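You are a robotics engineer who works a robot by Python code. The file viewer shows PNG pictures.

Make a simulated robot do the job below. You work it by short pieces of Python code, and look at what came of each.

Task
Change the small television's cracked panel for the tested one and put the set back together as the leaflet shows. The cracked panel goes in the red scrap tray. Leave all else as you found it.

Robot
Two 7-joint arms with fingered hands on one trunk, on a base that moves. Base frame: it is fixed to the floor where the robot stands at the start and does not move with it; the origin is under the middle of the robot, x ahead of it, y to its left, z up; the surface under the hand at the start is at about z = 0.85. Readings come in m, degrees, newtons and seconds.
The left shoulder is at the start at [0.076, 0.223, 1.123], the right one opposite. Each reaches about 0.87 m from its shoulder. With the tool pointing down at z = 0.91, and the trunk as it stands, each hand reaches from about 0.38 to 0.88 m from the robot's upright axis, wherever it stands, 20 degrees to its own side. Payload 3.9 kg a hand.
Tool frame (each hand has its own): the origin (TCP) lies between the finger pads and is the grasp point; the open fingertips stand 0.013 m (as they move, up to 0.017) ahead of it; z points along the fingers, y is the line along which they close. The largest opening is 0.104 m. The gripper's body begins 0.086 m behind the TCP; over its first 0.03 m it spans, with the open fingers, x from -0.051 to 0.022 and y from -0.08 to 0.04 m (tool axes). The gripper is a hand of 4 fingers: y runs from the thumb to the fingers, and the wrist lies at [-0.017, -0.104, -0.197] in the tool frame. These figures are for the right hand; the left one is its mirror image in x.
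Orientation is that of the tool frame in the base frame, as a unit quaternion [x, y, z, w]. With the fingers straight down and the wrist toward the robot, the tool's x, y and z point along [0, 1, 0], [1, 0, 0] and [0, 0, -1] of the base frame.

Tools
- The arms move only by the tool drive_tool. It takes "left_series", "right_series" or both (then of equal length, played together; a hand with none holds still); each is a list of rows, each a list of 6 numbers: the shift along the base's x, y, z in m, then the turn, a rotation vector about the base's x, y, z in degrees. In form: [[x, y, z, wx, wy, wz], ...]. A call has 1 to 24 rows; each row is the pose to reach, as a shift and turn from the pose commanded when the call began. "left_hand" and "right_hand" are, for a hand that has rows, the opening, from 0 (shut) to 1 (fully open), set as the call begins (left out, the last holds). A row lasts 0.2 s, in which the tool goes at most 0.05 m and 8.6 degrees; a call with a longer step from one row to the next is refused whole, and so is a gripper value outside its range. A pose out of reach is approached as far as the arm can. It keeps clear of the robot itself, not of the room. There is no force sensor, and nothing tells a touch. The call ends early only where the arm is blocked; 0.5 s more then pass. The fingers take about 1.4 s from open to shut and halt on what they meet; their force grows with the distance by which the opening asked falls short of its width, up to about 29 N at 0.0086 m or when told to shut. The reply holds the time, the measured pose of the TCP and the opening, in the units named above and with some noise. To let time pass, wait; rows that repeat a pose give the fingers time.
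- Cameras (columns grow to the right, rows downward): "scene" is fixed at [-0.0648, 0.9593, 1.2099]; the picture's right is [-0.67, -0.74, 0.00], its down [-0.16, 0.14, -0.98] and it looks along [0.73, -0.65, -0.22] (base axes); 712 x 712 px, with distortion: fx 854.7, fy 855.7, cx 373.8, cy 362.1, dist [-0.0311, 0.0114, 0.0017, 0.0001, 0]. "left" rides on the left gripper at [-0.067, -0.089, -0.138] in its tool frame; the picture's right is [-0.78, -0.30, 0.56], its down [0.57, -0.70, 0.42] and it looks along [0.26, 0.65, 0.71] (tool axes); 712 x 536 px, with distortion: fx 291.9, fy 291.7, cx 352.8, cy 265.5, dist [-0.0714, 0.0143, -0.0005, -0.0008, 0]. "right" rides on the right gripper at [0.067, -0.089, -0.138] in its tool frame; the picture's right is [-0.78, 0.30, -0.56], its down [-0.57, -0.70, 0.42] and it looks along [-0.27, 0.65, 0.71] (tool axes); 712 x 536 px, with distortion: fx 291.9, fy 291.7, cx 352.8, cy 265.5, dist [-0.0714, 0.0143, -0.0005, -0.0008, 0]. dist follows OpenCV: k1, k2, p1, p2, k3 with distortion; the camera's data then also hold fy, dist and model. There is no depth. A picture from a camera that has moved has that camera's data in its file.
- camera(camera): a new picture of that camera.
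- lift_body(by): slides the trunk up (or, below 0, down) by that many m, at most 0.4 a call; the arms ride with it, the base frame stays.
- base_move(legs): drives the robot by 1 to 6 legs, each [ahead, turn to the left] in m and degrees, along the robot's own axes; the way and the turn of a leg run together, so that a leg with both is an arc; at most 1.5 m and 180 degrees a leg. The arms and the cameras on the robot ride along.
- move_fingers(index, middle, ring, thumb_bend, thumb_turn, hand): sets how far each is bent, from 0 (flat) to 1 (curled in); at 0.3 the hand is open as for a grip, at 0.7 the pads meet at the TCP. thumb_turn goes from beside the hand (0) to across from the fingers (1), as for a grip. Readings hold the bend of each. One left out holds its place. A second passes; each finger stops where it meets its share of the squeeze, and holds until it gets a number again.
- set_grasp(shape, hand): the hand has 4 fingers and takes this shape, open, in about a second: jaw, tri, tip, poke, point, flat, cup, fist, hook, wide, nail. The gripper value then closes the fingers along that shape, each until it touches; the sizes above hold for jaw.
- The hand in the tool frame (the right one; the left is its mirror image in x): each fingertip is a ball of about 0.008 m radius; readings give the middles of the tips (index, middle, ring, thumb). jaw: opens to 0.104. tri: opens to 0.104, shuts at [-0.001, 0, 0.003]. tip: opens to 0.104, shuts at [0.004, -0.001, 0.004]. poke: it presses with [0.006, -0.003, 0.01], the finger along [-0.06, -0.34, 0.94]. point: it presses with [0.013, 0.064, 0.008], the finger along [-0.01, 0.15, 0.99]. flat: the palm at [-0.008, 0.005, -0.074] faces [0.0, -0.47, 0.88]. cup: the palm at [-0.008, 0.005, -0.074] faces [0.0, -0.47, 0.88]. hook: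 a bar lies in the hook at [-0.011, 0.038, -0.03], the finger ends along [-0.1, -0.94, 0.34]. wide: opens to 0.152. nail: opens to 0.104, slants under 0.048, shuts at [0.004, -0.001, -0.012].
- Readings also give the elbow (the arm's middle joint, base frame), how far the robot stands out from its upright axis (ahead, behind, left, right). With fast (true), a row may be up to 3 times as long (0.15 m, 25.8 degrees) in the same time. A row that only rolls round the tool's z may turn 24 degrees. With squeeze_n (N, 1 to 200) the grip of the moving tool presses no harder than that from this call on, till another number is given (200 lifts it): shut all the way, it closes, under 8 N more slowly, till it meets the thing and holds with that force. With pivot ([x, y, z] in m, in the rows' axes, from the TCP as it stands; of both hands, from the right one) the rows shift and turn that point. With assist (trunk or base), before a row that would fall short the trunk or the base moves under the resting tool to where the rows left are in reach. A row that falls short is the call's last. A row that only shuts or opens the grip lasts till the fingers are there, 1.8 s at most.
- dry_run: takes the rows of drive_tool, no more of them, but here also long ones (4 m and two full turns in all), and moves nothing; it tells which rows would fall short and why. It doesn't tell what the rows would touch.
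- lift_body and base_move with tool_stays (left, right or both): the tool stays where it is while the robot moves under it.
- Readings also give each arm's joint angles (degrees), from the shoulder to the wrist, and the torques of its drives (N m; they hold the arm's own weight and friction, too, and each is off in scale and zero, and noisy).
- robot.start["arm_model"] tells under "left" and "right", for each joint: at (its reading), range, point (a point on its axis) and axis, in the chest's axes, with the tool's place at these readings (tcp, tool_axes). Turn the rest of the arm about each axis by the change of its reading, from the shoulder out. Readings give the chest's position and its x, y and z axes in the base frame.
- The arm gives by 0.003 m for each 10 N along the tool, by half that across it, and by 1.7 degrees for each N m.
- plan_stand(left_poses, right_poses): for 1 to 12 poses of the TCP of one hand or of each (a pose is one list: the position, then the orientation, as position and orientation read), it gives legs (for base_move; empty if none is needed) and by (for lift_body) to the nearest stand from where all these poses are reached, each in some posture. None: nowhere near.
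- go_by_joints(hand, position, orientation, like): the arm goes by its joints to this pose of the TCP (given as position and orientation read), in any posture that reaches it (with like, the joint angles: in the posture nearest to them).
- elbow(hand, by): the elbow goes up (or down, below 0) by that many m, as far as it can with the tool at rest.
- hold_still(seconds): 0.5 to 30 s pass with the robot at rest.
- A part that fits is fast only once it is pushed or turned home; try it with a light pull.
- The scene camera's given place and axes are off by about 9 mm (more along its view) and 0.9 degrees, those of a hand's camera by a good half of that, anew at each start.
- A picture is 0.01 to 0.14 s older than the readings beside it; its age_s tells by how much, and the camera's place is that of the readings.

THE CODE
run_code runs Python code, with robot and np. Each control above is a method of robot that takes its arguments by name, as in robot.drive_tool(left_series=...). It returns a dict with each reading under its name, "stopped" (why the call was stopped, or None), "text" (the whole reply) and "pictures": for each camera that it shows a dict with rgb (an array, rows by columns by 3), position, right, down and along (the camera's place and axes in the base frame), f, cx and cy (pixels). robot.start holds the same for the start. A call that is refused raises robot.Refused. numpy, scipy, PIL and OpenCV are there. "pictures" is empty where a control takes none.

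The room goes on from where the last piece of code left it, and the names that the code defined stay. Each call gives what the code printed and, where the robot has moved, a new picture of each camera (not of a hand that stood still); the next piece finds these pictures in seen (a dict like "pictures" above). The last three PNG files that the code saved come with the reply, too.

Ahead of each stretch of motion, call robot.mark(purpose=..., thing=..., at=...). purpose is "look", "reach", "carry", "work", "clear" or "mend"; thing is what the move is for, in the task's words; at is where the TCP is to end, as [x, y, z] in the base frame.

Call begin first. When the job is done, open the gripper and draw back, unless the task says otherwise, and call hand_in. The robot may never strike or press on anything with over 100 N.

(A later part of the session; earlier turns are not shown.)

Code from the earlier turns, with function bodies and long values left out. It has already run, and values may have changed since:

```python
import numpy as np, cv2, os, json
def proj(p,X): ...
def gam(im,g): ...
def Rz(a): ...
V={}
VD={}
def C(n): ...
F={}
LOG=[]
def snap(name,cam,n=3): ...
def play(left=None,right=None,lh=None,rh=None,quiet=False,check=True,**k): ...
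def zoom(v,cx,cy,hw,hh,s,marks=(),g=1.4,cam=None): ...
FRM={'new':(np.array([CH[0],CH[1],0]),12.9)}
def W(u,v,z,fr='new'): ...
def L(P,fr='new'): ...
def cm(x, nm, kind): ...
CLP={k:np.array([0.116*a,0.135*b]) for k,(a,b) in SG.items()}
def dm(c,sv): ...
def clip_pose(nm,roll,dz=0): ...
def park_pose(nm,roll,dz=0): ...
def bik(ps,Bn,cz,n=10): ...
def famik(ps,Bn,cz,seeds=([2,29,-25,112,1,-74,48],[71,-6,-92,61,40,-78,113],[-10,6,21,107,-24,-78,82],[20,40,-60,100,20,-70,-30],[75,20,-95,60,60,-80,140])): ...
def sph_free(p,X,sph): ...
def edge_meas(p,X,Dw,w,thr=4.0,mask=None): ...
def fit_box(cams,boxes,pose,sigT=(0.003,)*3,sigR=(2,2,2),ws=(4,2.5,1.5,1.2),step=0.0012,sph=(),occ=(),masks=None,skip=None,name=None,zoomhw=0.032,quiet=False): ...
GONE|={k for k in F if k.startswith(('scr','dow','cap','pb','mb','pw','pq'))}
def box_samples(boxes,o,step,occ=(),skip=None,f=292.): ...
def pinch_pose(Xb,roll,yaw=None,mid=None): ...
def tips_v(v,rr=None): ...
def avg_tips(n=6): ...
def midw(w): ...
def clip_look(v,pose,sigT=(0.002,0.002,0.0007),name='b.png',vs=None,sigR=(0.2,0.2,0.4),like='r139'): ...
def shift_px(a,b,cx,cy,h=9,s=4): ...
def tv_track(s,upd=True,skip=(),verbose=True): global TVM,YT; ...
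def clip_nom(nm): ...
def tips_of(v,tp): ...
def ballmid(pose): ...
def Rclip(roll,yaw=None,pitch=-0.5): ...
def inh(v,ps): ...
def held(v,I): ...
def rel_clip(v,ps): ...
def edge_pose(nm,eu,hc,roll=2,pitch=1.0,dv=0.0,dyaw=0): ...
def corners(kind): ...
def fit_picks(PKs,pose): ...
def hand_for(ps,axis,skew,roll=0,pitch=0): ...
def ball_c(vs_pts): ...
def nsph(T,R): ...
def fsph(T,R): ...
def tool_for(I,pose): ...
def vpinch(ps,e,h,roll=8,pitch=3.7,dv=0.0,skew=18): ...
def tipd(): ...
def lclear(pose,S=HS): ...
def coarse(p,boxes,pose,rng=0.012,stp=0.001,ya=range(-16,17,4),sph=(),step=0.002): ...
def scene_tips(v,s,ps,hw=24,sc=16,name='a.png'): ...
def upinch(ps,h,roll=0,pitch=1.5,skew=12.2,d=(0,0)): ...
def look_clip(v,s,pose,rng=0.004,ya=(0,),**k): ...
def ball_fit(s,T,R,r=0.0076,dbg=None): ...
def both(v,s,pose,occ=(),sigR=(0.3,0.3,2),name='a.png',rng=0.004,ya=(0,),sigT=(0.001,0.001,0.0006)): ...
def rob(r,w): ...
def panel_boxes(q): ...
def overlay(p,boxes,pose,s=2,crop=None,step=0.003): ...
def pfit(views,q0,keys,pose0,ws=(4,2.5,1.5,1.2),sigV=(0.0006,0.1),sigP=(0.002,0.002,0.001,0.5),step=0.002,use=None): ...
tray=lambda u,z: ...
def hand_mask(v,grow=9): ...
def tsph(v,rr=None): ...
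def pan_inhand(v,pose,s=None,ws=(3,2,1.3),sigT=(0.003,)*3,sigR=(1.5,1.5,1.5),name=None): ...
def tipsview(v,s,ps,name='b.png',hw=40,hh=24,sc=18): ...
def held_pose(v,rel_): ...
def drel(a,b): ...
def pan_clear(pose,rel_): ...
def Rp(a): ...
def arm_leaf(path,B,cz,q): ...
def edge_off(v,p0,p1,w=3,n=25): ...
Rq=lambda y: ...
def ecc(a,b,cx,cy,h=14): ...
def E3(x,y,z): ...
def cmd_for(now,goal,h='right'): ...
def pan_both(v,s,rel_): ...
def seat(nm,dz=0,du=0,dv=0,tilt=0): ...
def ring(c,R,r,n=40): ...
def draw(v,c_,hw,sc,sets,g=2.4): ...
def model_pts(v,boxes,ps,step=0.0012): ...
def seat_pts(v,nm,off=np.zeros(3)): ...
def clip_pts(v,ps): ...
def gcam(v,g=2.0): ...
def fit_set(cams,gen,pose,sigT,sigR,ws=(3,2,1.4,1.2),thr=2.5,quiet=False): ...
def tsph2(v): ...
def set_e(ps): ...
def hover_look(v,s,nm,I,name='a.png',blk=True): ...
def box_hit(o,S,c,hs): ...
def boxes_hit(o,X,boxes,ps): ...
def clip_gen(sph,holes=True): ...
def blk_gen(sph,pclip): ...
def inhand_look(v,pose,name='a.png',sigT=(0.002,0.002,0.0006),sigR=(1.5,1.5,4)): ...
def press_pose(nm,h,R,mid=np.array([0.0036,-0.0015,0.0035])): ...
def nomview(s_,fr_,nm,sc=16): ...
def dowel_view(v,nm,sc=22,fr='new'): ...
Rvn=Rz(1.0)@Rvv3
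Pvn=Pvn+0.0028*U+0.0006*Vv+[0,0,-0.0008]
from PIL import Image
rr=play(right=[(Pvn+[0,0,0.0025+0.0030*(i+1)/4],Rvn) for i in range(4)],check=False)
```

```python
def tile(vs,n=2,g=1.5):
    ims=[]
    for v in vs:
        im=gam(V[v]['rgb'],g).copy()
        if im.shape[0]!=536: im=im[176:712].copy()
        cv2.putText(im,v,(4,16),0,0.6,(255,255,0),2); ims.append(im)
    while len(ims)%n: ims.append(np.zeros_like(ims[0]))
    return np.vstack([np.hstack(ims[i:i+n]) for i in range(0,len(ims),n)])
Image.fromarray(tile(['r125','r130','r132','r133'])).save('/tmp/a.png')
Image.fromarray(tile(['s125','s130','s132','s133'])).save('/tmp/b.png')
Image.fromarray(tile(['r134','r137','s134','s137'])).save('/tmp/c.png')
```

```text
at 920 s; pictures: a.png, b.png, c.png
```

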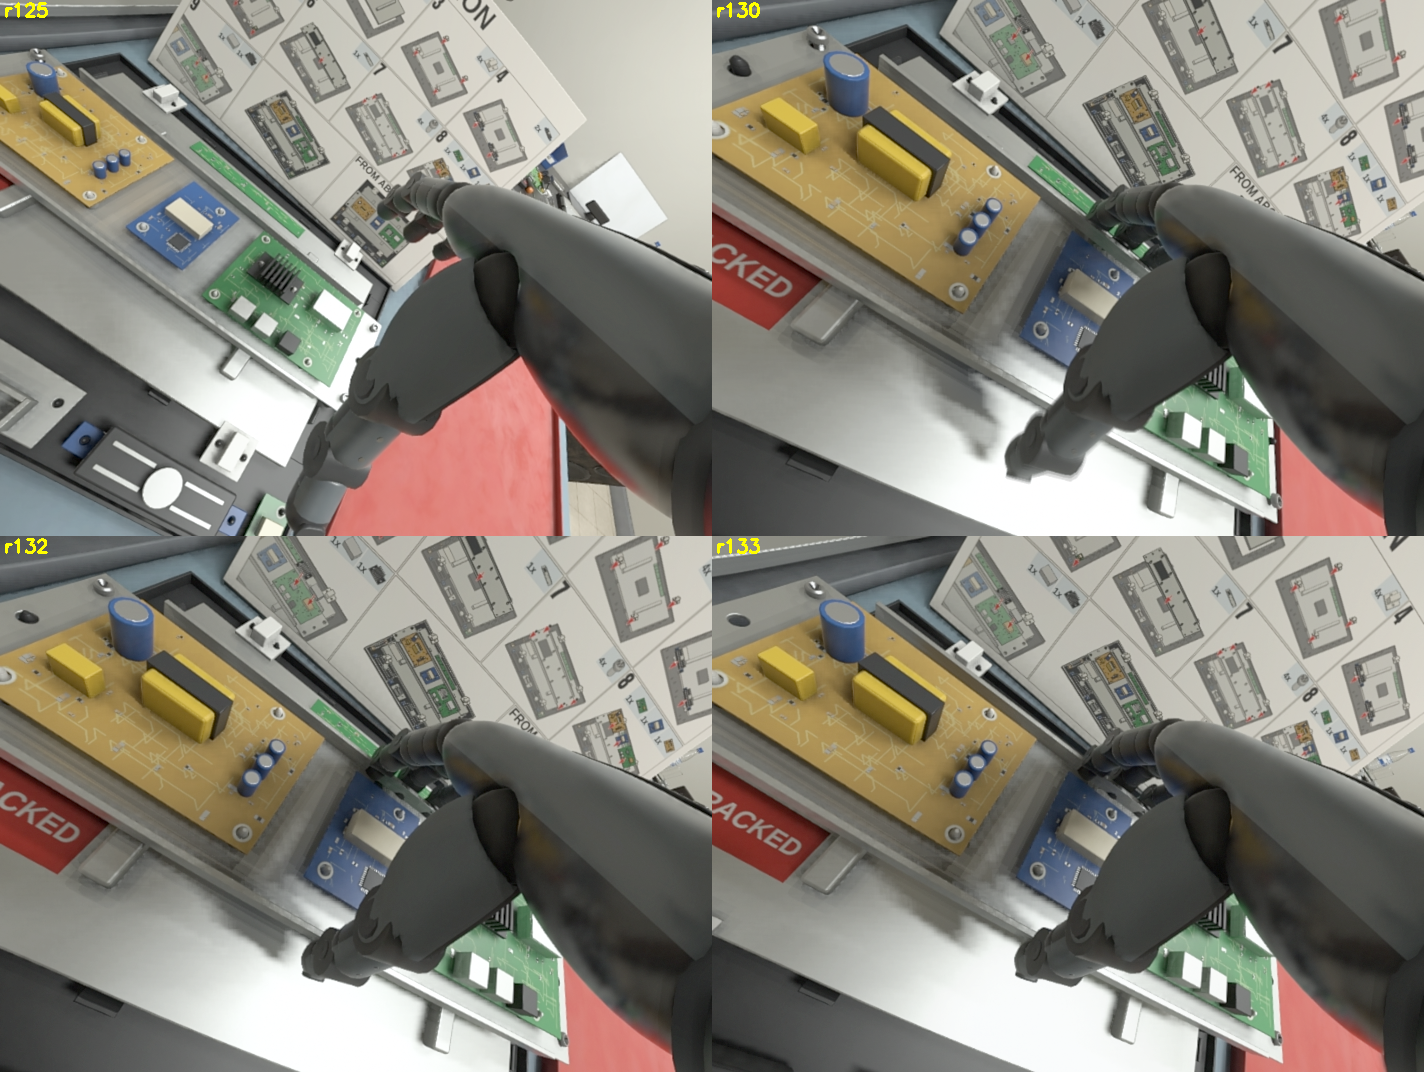

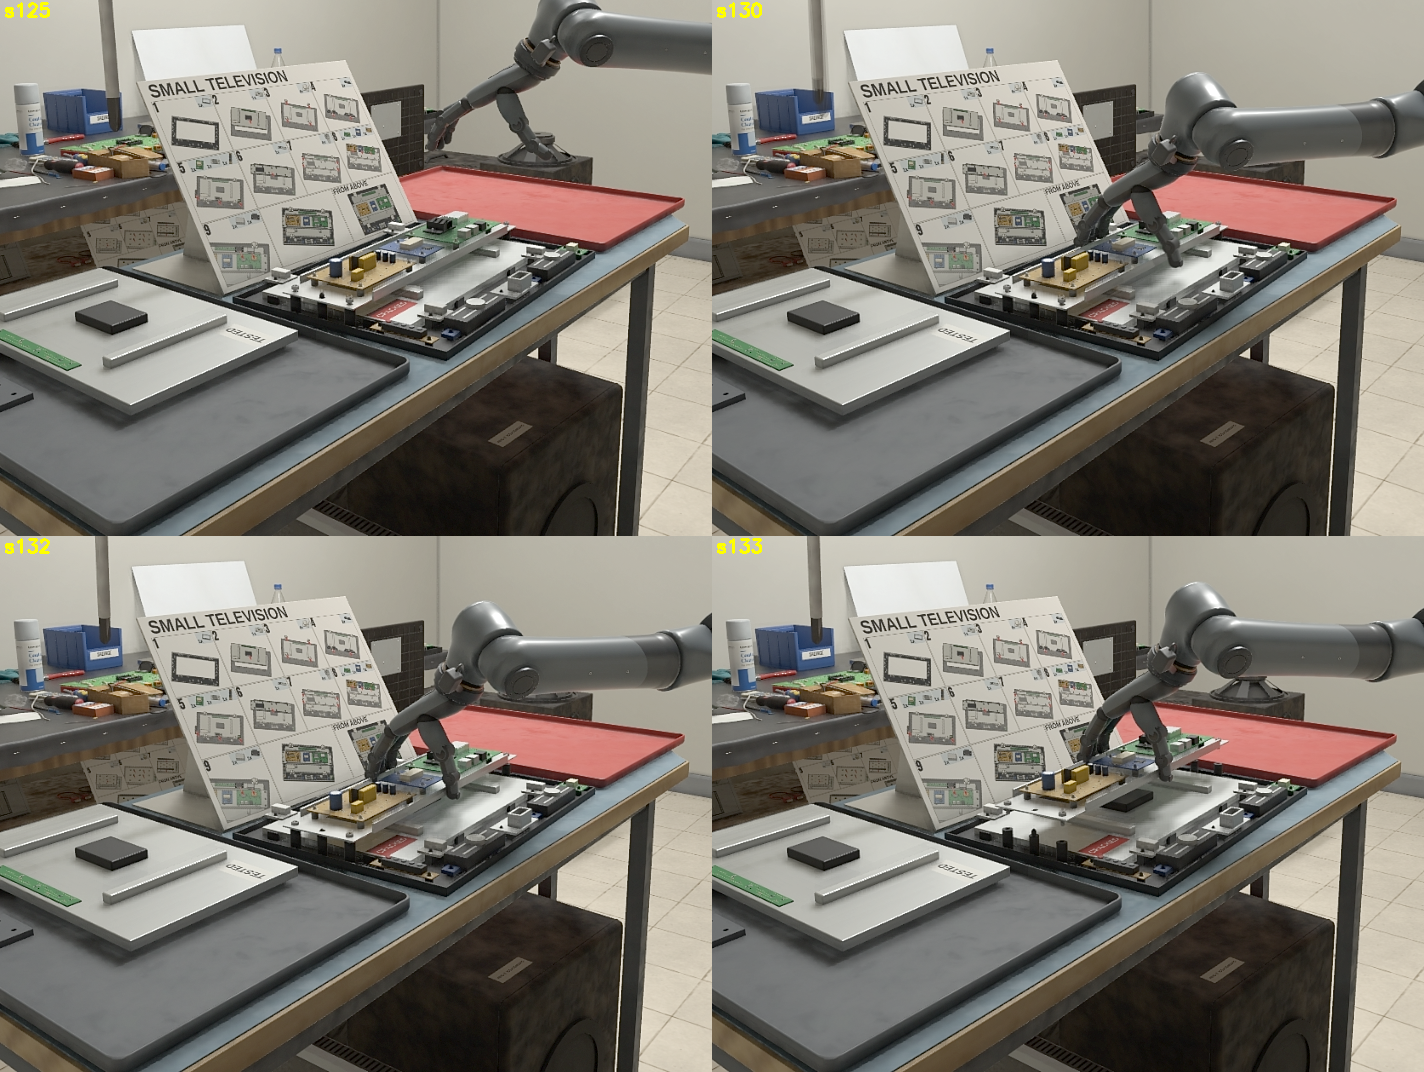

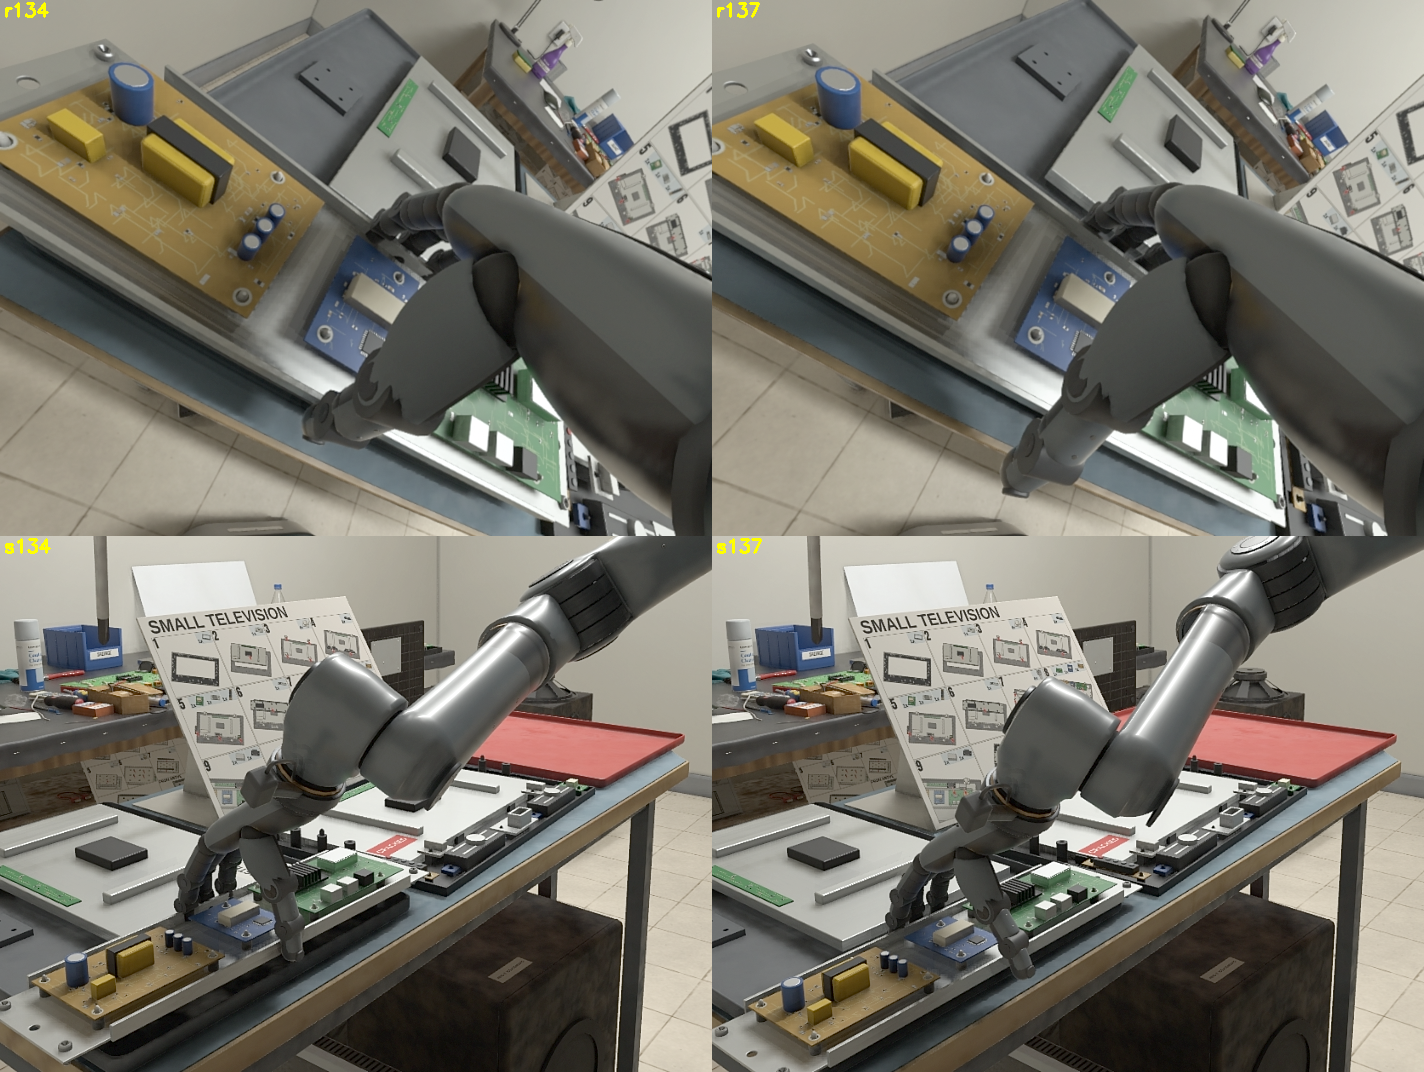

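```python
def lg(t,key):
    for l in t.split('\n'):
        if l.startswith(key): return l.split(': ',1)[1]
for i,t in enumerate(LOG):
    if 'right_shape: wide' in t:
        ts=float(lg(t,'time_s'))
        print(i,ts,lg(t,'right_position'),lg(t,'right_width'),lg(t,'right_joint angles'),lg(t,'robot x, y'),lg(t,'chest position'),lg(t,'right_bend'))
Image.fromarray(np.hstack([zoom('s242',50,660,60,50,6),zoom('s242',380,520,60,50,6)])).save('/tmp/a.png')
Image.fromarray(tile(['r229','r233','r195','r196'])).save('/tmp/b.png')
```

```text
187 646.8 [0.6893, 0.0635, 0.9948] 0.1429 [-18.6, 62.5, 1.1, 135.3, 33.6, -69.1, 46.7] [0.1183, 0.1687, 27.3] [0.1164, 0.1727, 1.2771] [0.15, 0.18, 0.15, 0.0, 0.96]
188 649.7 [0.7034, 0.2011, 0.8809] 0.1306 [7.4, 45.1, -34.6, 113.6, 8.4, -71.3, 62.4] [0.1183, 0.1687, 27.3] [0.1164, 0.1729, 1.277] [0.23, 0.22, 0.21, 0.0, 0.97]
189 651.2 [0.703, 0.2009, 0.8843] 0.1046 [7.5, 45.1, -34.5, 113.8, 8.5, -71.3, 62.4] [0.1183, 0.1687, 27.2] [0.1161, 0.1726, 1.2771] [0.3, 0.32, 0.33, 0.36, 0.97]
190 652.7 [0.7022, 0.2017, 0.8915] 0.1032 [7.8, 45.5, -33.8, 114.9, 9.7, -72.7, 61.8] [0.1183, 0.1687, 27.3] [0.1165, 0.1726, 1.2771] [0.31, 0.32, 0.33, 0.3, 0.97]
191 653.7 [0.704, 0.2029, 0.8908] 0.1001 [8.7, 46.0, -34.5, 114.4, 10.6, -72.7, 62.4] [0.1183, 0.1687, 27.3] [0.1143, 0.1746, 1.2758] [0.33, 0.33, 0.34, 0.3, 0.98]
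193 655.9 [0.7034, 0.2014, 0.8836] 0.1285 [8.0, 45.9, -34.9, 114.1, 9.1, -71.6, 62.9] [0.1183, 0.1687, 27.3] [0.1165, 0.1728, 1.2754] [0.17, 0.17, 0.16, 0.1, 0.97]
194 657.3 [0.6915, 0.1994, 0.8783] 0.1513 [8.0, 45.9, -34.6, 114.7, 13.0, -74.1, 61.7] [0.1183, 0.1687, 27.3] [0.1165, 0.1726, 1.2754] [0.14, 0.15, 0.12, 0.0, 0.96]
195 662.8 [0.6917, 0.1995, 0.8783] 0.1252 [8.1, 45.9, -34.6, 114.7, 13.0, -74.1, 61.7] [0.1183, 0.1687, 27.3] [0.1165, 0.1728, 1.2754] [0.22, 0.23, 0.23, 0.01, 0.97]
196 670.2 [0.6941, 0.1997, 0.8791] 0.1013 [8.0, 45.9, -34.5, 114.8, 12.6, -73.8, 61.8] [0.1183, 0.1687, 27.3] [0.1169, 0.1729, 1.2754] [0.28, 0.27, 0.26, 0.39, 0.98]
197 671.7 [0.6927, 0.1992, 0.8874] 0.1009 [8.6, 46.1, -33.9, 115.6, 14.1, -75.4, 61.2] [0.1183, 0.1687, 27.3] [0.1175, 0.1743, 1.2761] [0.28, 0.27, 0.26, 0.39, 0.98]
198 673.5 [0.6946, 0.1985, 0.9098] 0.1012 [8.9, 47.1, -31.6, 118.5, 16.5, -77.9, 60.5] [0.1183, 0.1687, 27.3] [0.1175, 0.1743, 1.2761] [0.28, 0.27, 0.26, 0.39, 0.99]
199 678.5 [0.5001, 0.5998, 0.8863] 0.1018 [62.3, -7.3, -79.9, 60.7, 26.2, -83.8, 105.2] [0.1183, 0.1687, 27.3] [0.1177, 0.1742, 1.2781] [0.28, 0.27, 0.25, 0.39, 0.98]
200 680.4 [0.4992, 0.5987, 0.8681] 0.1018 [69.6, -6.2, -91.2, 60.4, 38.1, -78.3, 112.4] [0.1183, 0.1687, 27.3] [0.1179, 0.1739, 1.2772] [0.28, 0.27, 0.25, 0.39, 0.98]
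201 682.8 [0.4999, 0.5981, 0.868] 0.1302 [71.0, -5.9, -92.4, 60.8, 39.7, -78.0, 113.5] [0.1183, 0.1687, 27.3] [0.1173, 0.1737, 1.2758] [0.23, 0.23, 0.21, 0.0, 0.97]
202 687.2 [0.5685, 0.3047, 0.9246] 0.1308 [89.4, 69.6, -123.4, 126.0, 37.4, -11.5, 30.6] [0.1183, 0.1687, 27.3] [0.1151, 0.1746, 1.2719] [0.23, 0.23, 0.21, 0.0, 0.96]
at 920 s; pictures: a.png, b.png
```

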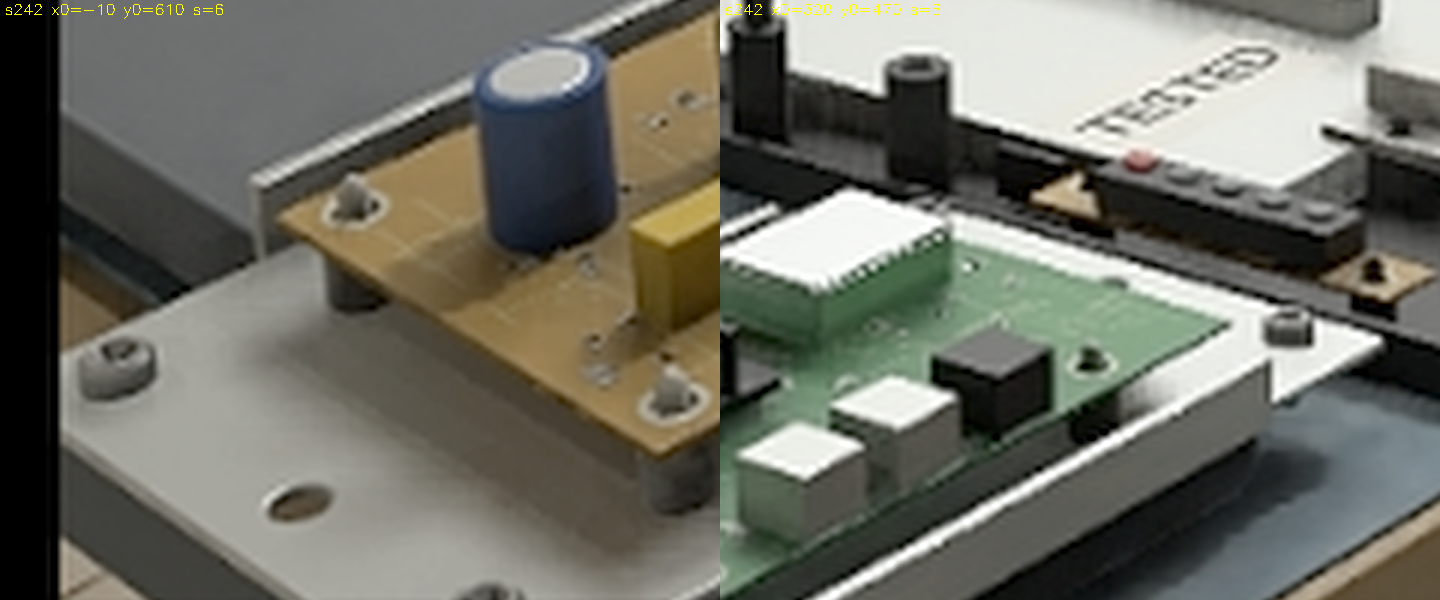

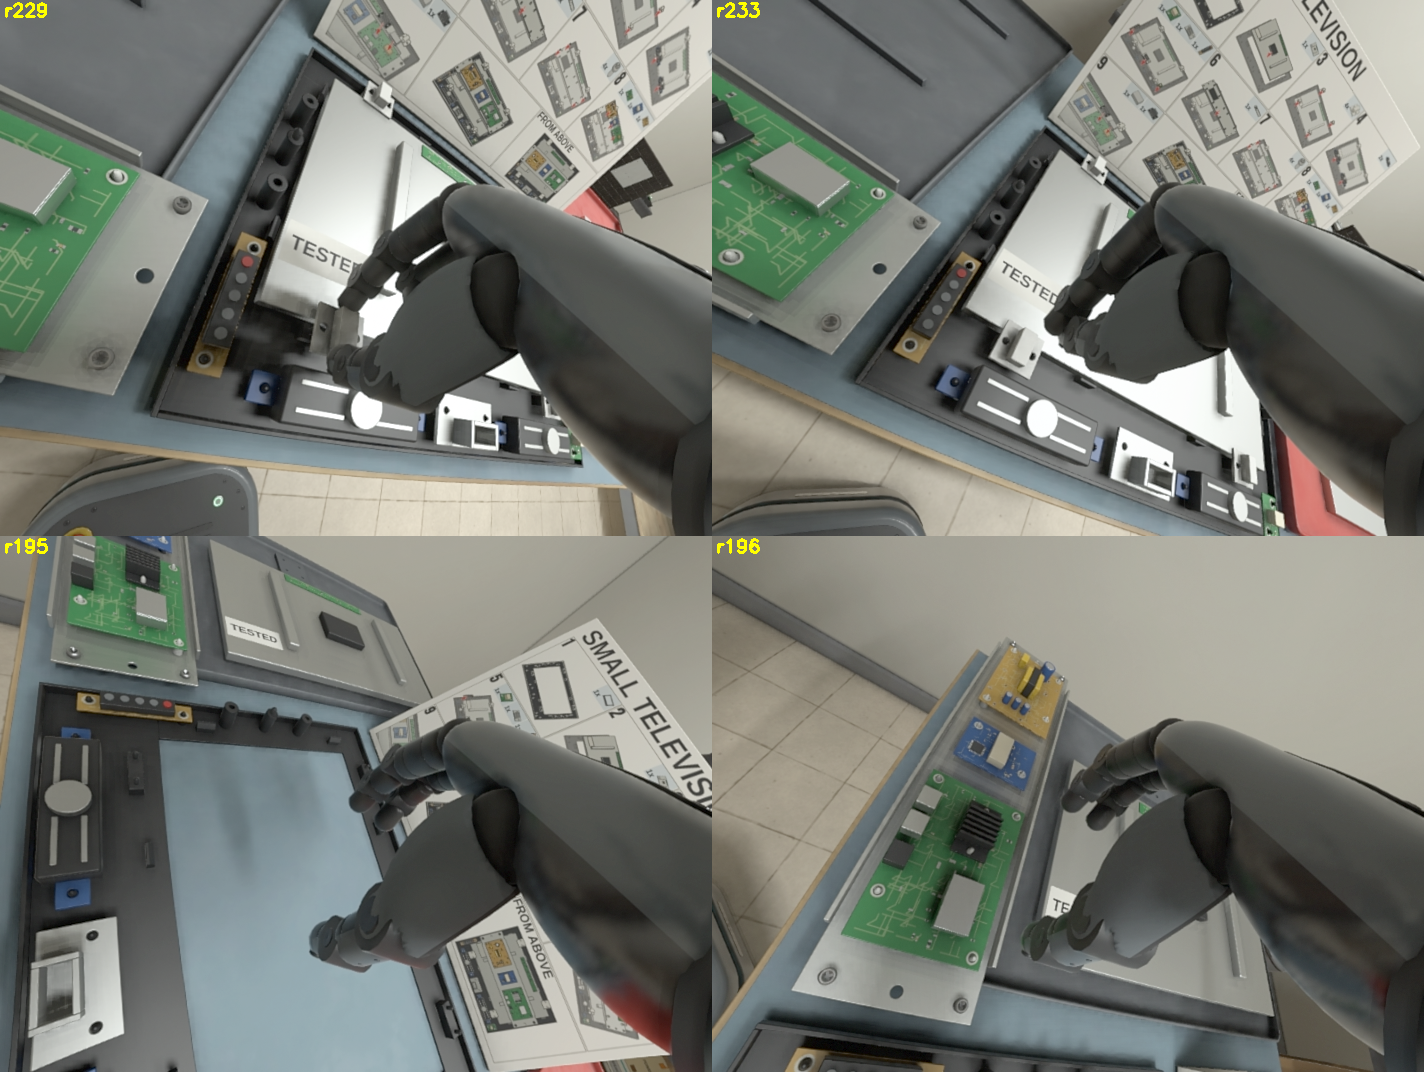

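```python
def inP(p,ps):
    p=dict(C(p) if isinstance(p,str) else p); p['position']=(p['position']-ps[0])@ps[1]
    for k in('right','down','along'): p[k]=p[k]@ps[1]
    return p
def fpose(fr): o,a=FRM[fr] if isinstance(fr,str) else fr; return (np.array(o,float),Rz(a))
CF={k:L(F[k]['X'],'old') for k in GONE}
for k in sorted(CF): print(k,np.round(CF[k]*1e3,1),len(F[k]['obs']),F[k].get('half'),end=' | ')
print()
for s in ['s125','s130','s131','s133','s138','s229','s233','s242']:
    x=tv_track(s,upd=False)
def posts_pts(fr):
    out=[]
    for v_ in(0.196,-0.196):
        for u_ in(0.04,-0.04):
            out+= [ring(W(u_,v_,0.8785,fr),np.eye(3),0.005,30),ring(W(u_,v_,0.8785,fr),np.eye(3),0.0022,14)]
        out+=[ring(W(0,v_,0.8785,fr),np.eye(3),0.005,30),W(0,v_,0.8875,fr)[None],ring(W(0,v_,0.8835,fr),np.eye(3),0.003,14)]
    return np.vstack(out)
ims=[]
for v in ['r229','r233','s242']:
    ims.append(draw(v,proj(C(v),W(0,0.196,0.877)),50 if v[0]=='r' else 40,6 if v[0]=='r' else 7.5,[(posts_pts('new'),(255,0,0))]))
Image.fromarray(np.hstack(ims)).save('/tmp/a.png')
ims=[]
for v in ['s233','s242','r242']:
    ims.append(draw(v,proj(C(v),W(0,-0.196,0.877)),50 if v[0]=='r' else 40,6 if v[0]=='r' else 7.5,[(posts_pts('new'),(255,0,0))]))
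Image.fromarray(np.hstack(ims)).save('/tmp/b.png')
snap('l242','left',3)
Image.fromarray(tile(['l242','r242'])).save('/tmp/c.png')
```

```text
cap [ 11.9 154.  912.2] 4 None | dowL [-3.000e-01  1.960e+02  8.834e+02] 4 None | dowR [  -0.  -194.5  883.3] 2 None | mb0 [  38.4 -167.4  892.1] 8 0.006 | mb1 [  8.9 -99.9 899.2] 8 0.006 | mb10 [ -24.8 -110.1  898.4] 8 0.006 | mb11 [ 26.  -94.2 895.4] 25 0.006 | mb12 [ -28.8 -127.6  902. ] 39 0.006 | mb13 [ 20.9 -85.4 904.2] 16 0.006 | mb2 [   7.  -154.9  904.1] 38 0.006 | mb3 [ -38.6 -101.1  903.1] 36 0.006 | mb4 [-38.3 -80.2 903.1] 39 0.006 | mb5 [   6.8 -125.   904.1] 42 0.006 | mb6 [  23.2 -153.3  904.2] 39 0.006 | mb7 [-19.5 -82.8 884.4] 5 0.006 | mb8 [ 19.1 -73.4 908.5] 9 0.006 | mb9 [  21.7 -125.9  904. ] 40 0.006 | pb1 [ 31.5 172.8 897. ] 1 0.006 | pb2 [-37.7 172.  897. ] 1 0.006 | pb3 [ 31.4  89.3 897. ] 1 0.006 | pb4 [-33.3  64.1 893.1] 2 0.006 | pq0 [  9.4 151.1 911.9] 22 0.004 | pq1 [ 14.3 154.5 911.9] 14 0.004 | pq10 [-17.6 139.4 893.6] 19 0.004 | pq11 [ 18.9 128.2 892.5] 1 0.004 | pq12 [-24.4 168.7 893. ] 19 0.004 | pq13 [-58.2 167.2 880.1] 16 0.004 | pq14 [  1.4 158.  893.1] 19 0.004 | pq15 [-11.  145.3 892.3] 19 0.004 | pq16 [ -7.7 151.1 891.5] 19 0.004 | pq17 [  6.6 101.5 892.1] 15 0.004 | pq2 [  7.8 127.7 911.4] 21 0.004 | pq3 [-16.9 158.1 904.3] 21 0.004 | pq4 [ -5.7 130.1 909.7] 18 0.004 | pq5 [-35.8 170.5 893.4] 18 0.004 | pq6 [ 10.9 170.8 892.5] 1 0.004 | pq7 [-14.6 158.5 898.9] 18 0.004 | pq8 [-18.5 165.2 892.2] 22 0.004 | pq9 [  3.4 168.1 892.2] 17 0.004 | pw0 [-16.   74.1 904. ] 8 0.006 | pw1 [ -4.9  73.4 903.9] 6 0.006 | pw10 [ 33.2 162.2 895. ] 1 0.006 | pw11 [ 32.6  88.7 895. ] 1 0.006 | pw12 [ 27.2 154.2 895. ] 1 0.006 | pw13 [ 35.  138.5 895. ] 1 0.006 | pw14 [ 30.  121.1 890.8] 1 0.006 | pw15 [-10.2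 155.4 895. ] 1 0.006 | pw16 [-18.5  73.9 893.5] 14 0.006 | pw17 [ 39.   60.1 891.9] 12 0.006 | pw18 [  3.2  97.5 895. ] 1 0.006 | pw19 [-38.4  79.  894. ] 30 0.006 | pw2 [ 15.5  67.4 895. ] 1 0.006 | pw20 [-19.4 164.3 892.5] 41 0.006 | pw21 [ -4.3  79.  893.9] 8 0.006 | pw22 [  4.9  78.8 894. ] 3 0.006 | pw23 [-17.  145.7 894.2] 2 0.006 | pw24 [ 26.8 165.6 892.6] 4 0.006 | pw25 [  7.9 150.6 893. ] 8 0.006 | pw26 [ 11.  164.3 892.3] 18 0.006 | pw27 [ 18.  169.7 892.3] 16 0.006 | pw28 [ 12.2 132.7 896.5] 5 0.006 | pw29 [-30.3  81.8 892.8] 10 0.006 | pw3 [-37.2  61.  892. ] 2 0.006 | pw4 [-18.1 145.9 903.6] 20 0.006 | pw5 [ 17.8  91.3 895. ] 1 0.006 | pw6 [ 17.6 118.1 891.5] 5 0.006 | pw7 [-39.7  66.9 888. ] 4 0.006 | pw8 [-36.  170.  892.3] 4 0.006 | pw9 [ 17.  148.2 903. ] 5 0.006 | scrLF [ 39.9 196.3 883.7] 4 None | scrLN [-40.  196.  884.3] 5 None | scrRF [  39.5 -194.1  883.9] 2 None | scrRN [ -39.6 -194.6  883.1] 2 None | 
set moved mm [0.02 0.03] deg -0.018 n 4 med 0.03 max 0.08
set moved mm [0.19 0.05] deg 0.017 n 4 med 0.08 max 0.15
set moved mm [0.18 0.08] deg 0.029 n 4 med 0.05 max 0.12
set moved mm [ 0.05 -0.1 ] deg -0.007 n 5 med 0.07 max 0.13
set moved mm [0.06 0.01] deg 0.017 n 6 med 0.03 max 0.08
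set moved mm [-12.15  -6.71] deg -3.207 n 9 med 0.33 max 0.71
set moved mm [-12.22  -6.63] deg -3.244 n 10 med 0.28 max 0.72
set moved mm [-12.49  -6.57] deg -3.291 n 7 med 0.23 max 1.05
at 920 s; pictures: a.png, b.png, c.png
```

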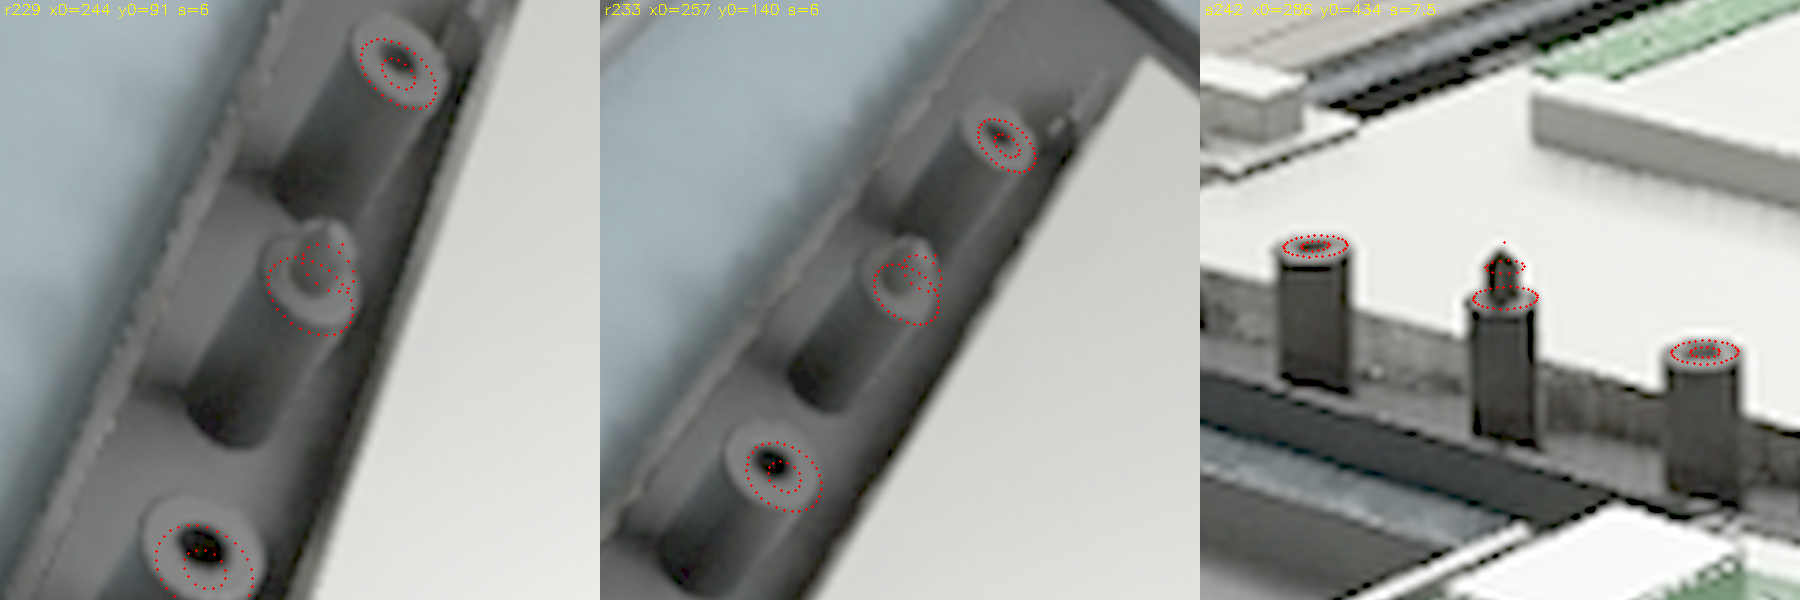

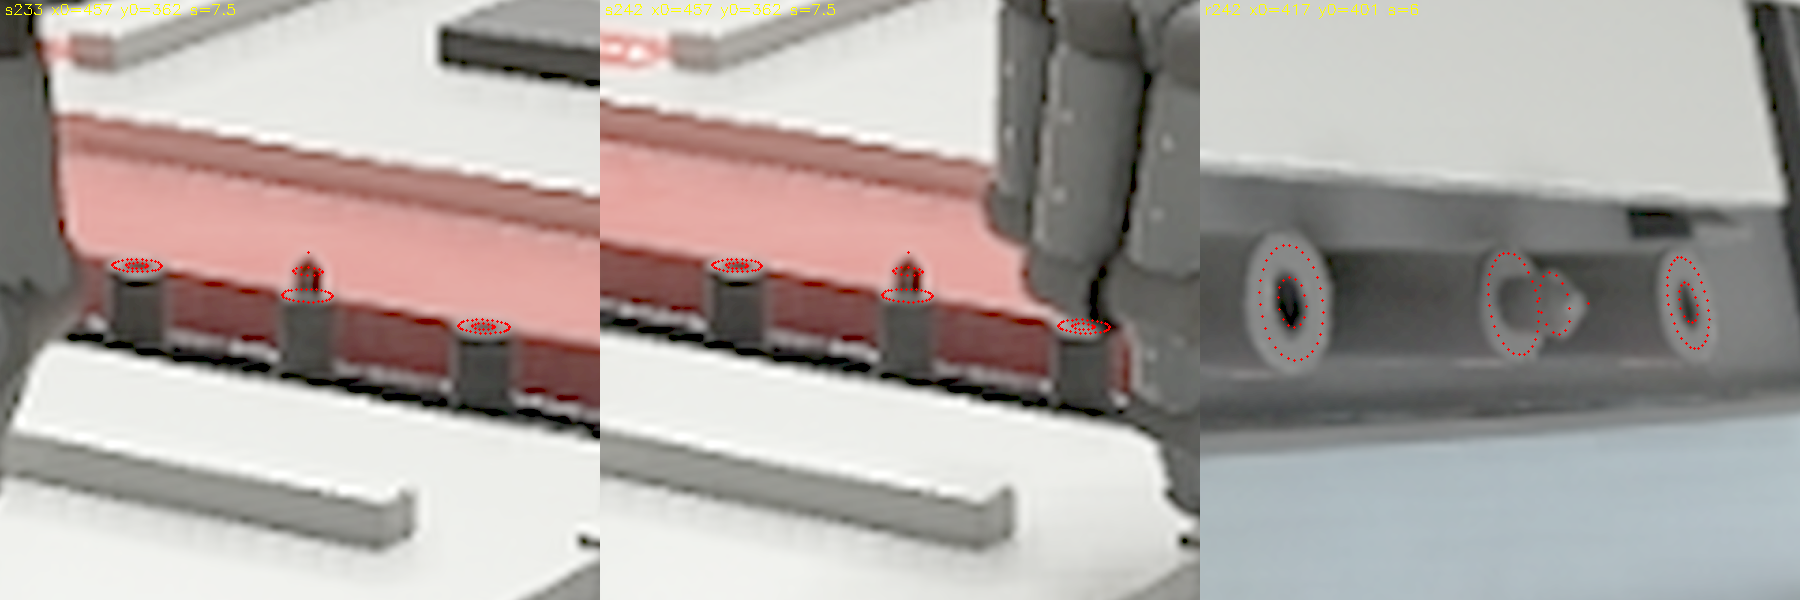

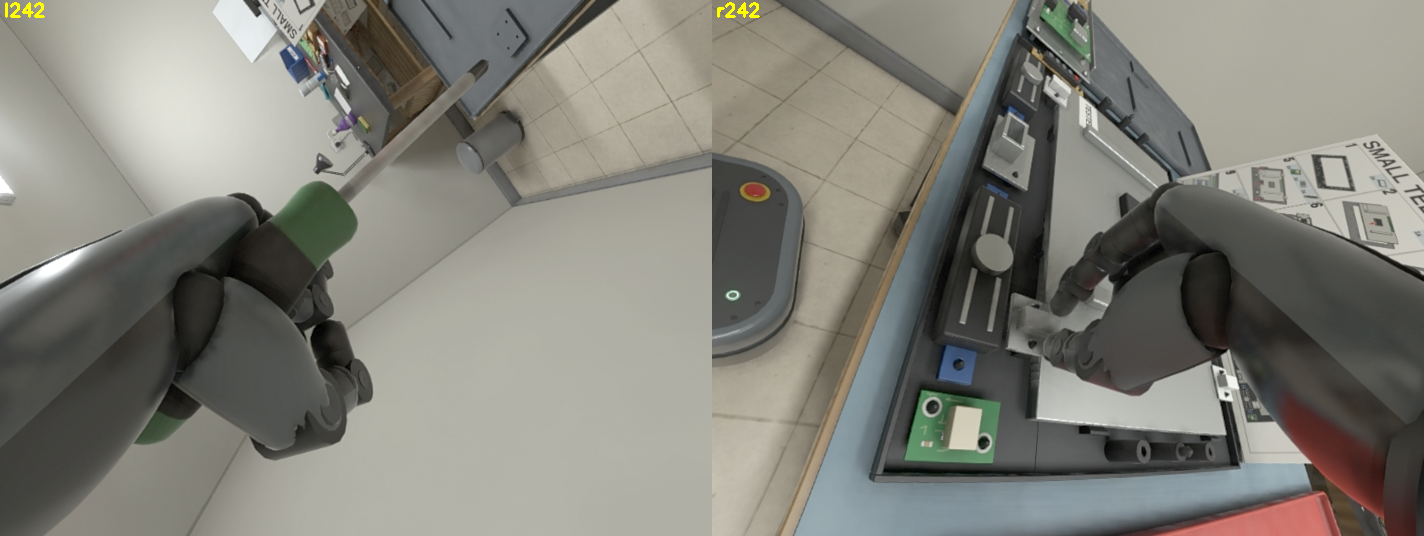

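```python
Image.fromarray(zoom('r126',356,268,356,268,2.2,g=1.6)).save('/tmp/a.png')
Image.fromarray(zoom('s0',425,465,200,80,4.5,g=1.6)).save('/tmp/b.png')
Image.fromarray(zoom('s242',425,465,200,80,4.5,g=1.6)).save('/tmp/c.png')
print([k for k in V if k[0]=='s' and int(''.join(c for c in k if c.isdigit()) or 0)<30], 'f32' in V['s0'])
```

```text
['s0', 's2', 's3', 's7', 's11', 's12', 's13', 's14', 's15', 's16', 's17', 's18', 's19', 's20', 's21', 's22', 's23', 's24', 's25', 's26'] True
at 920 s; pictures: a.png, b.png, c.png
```

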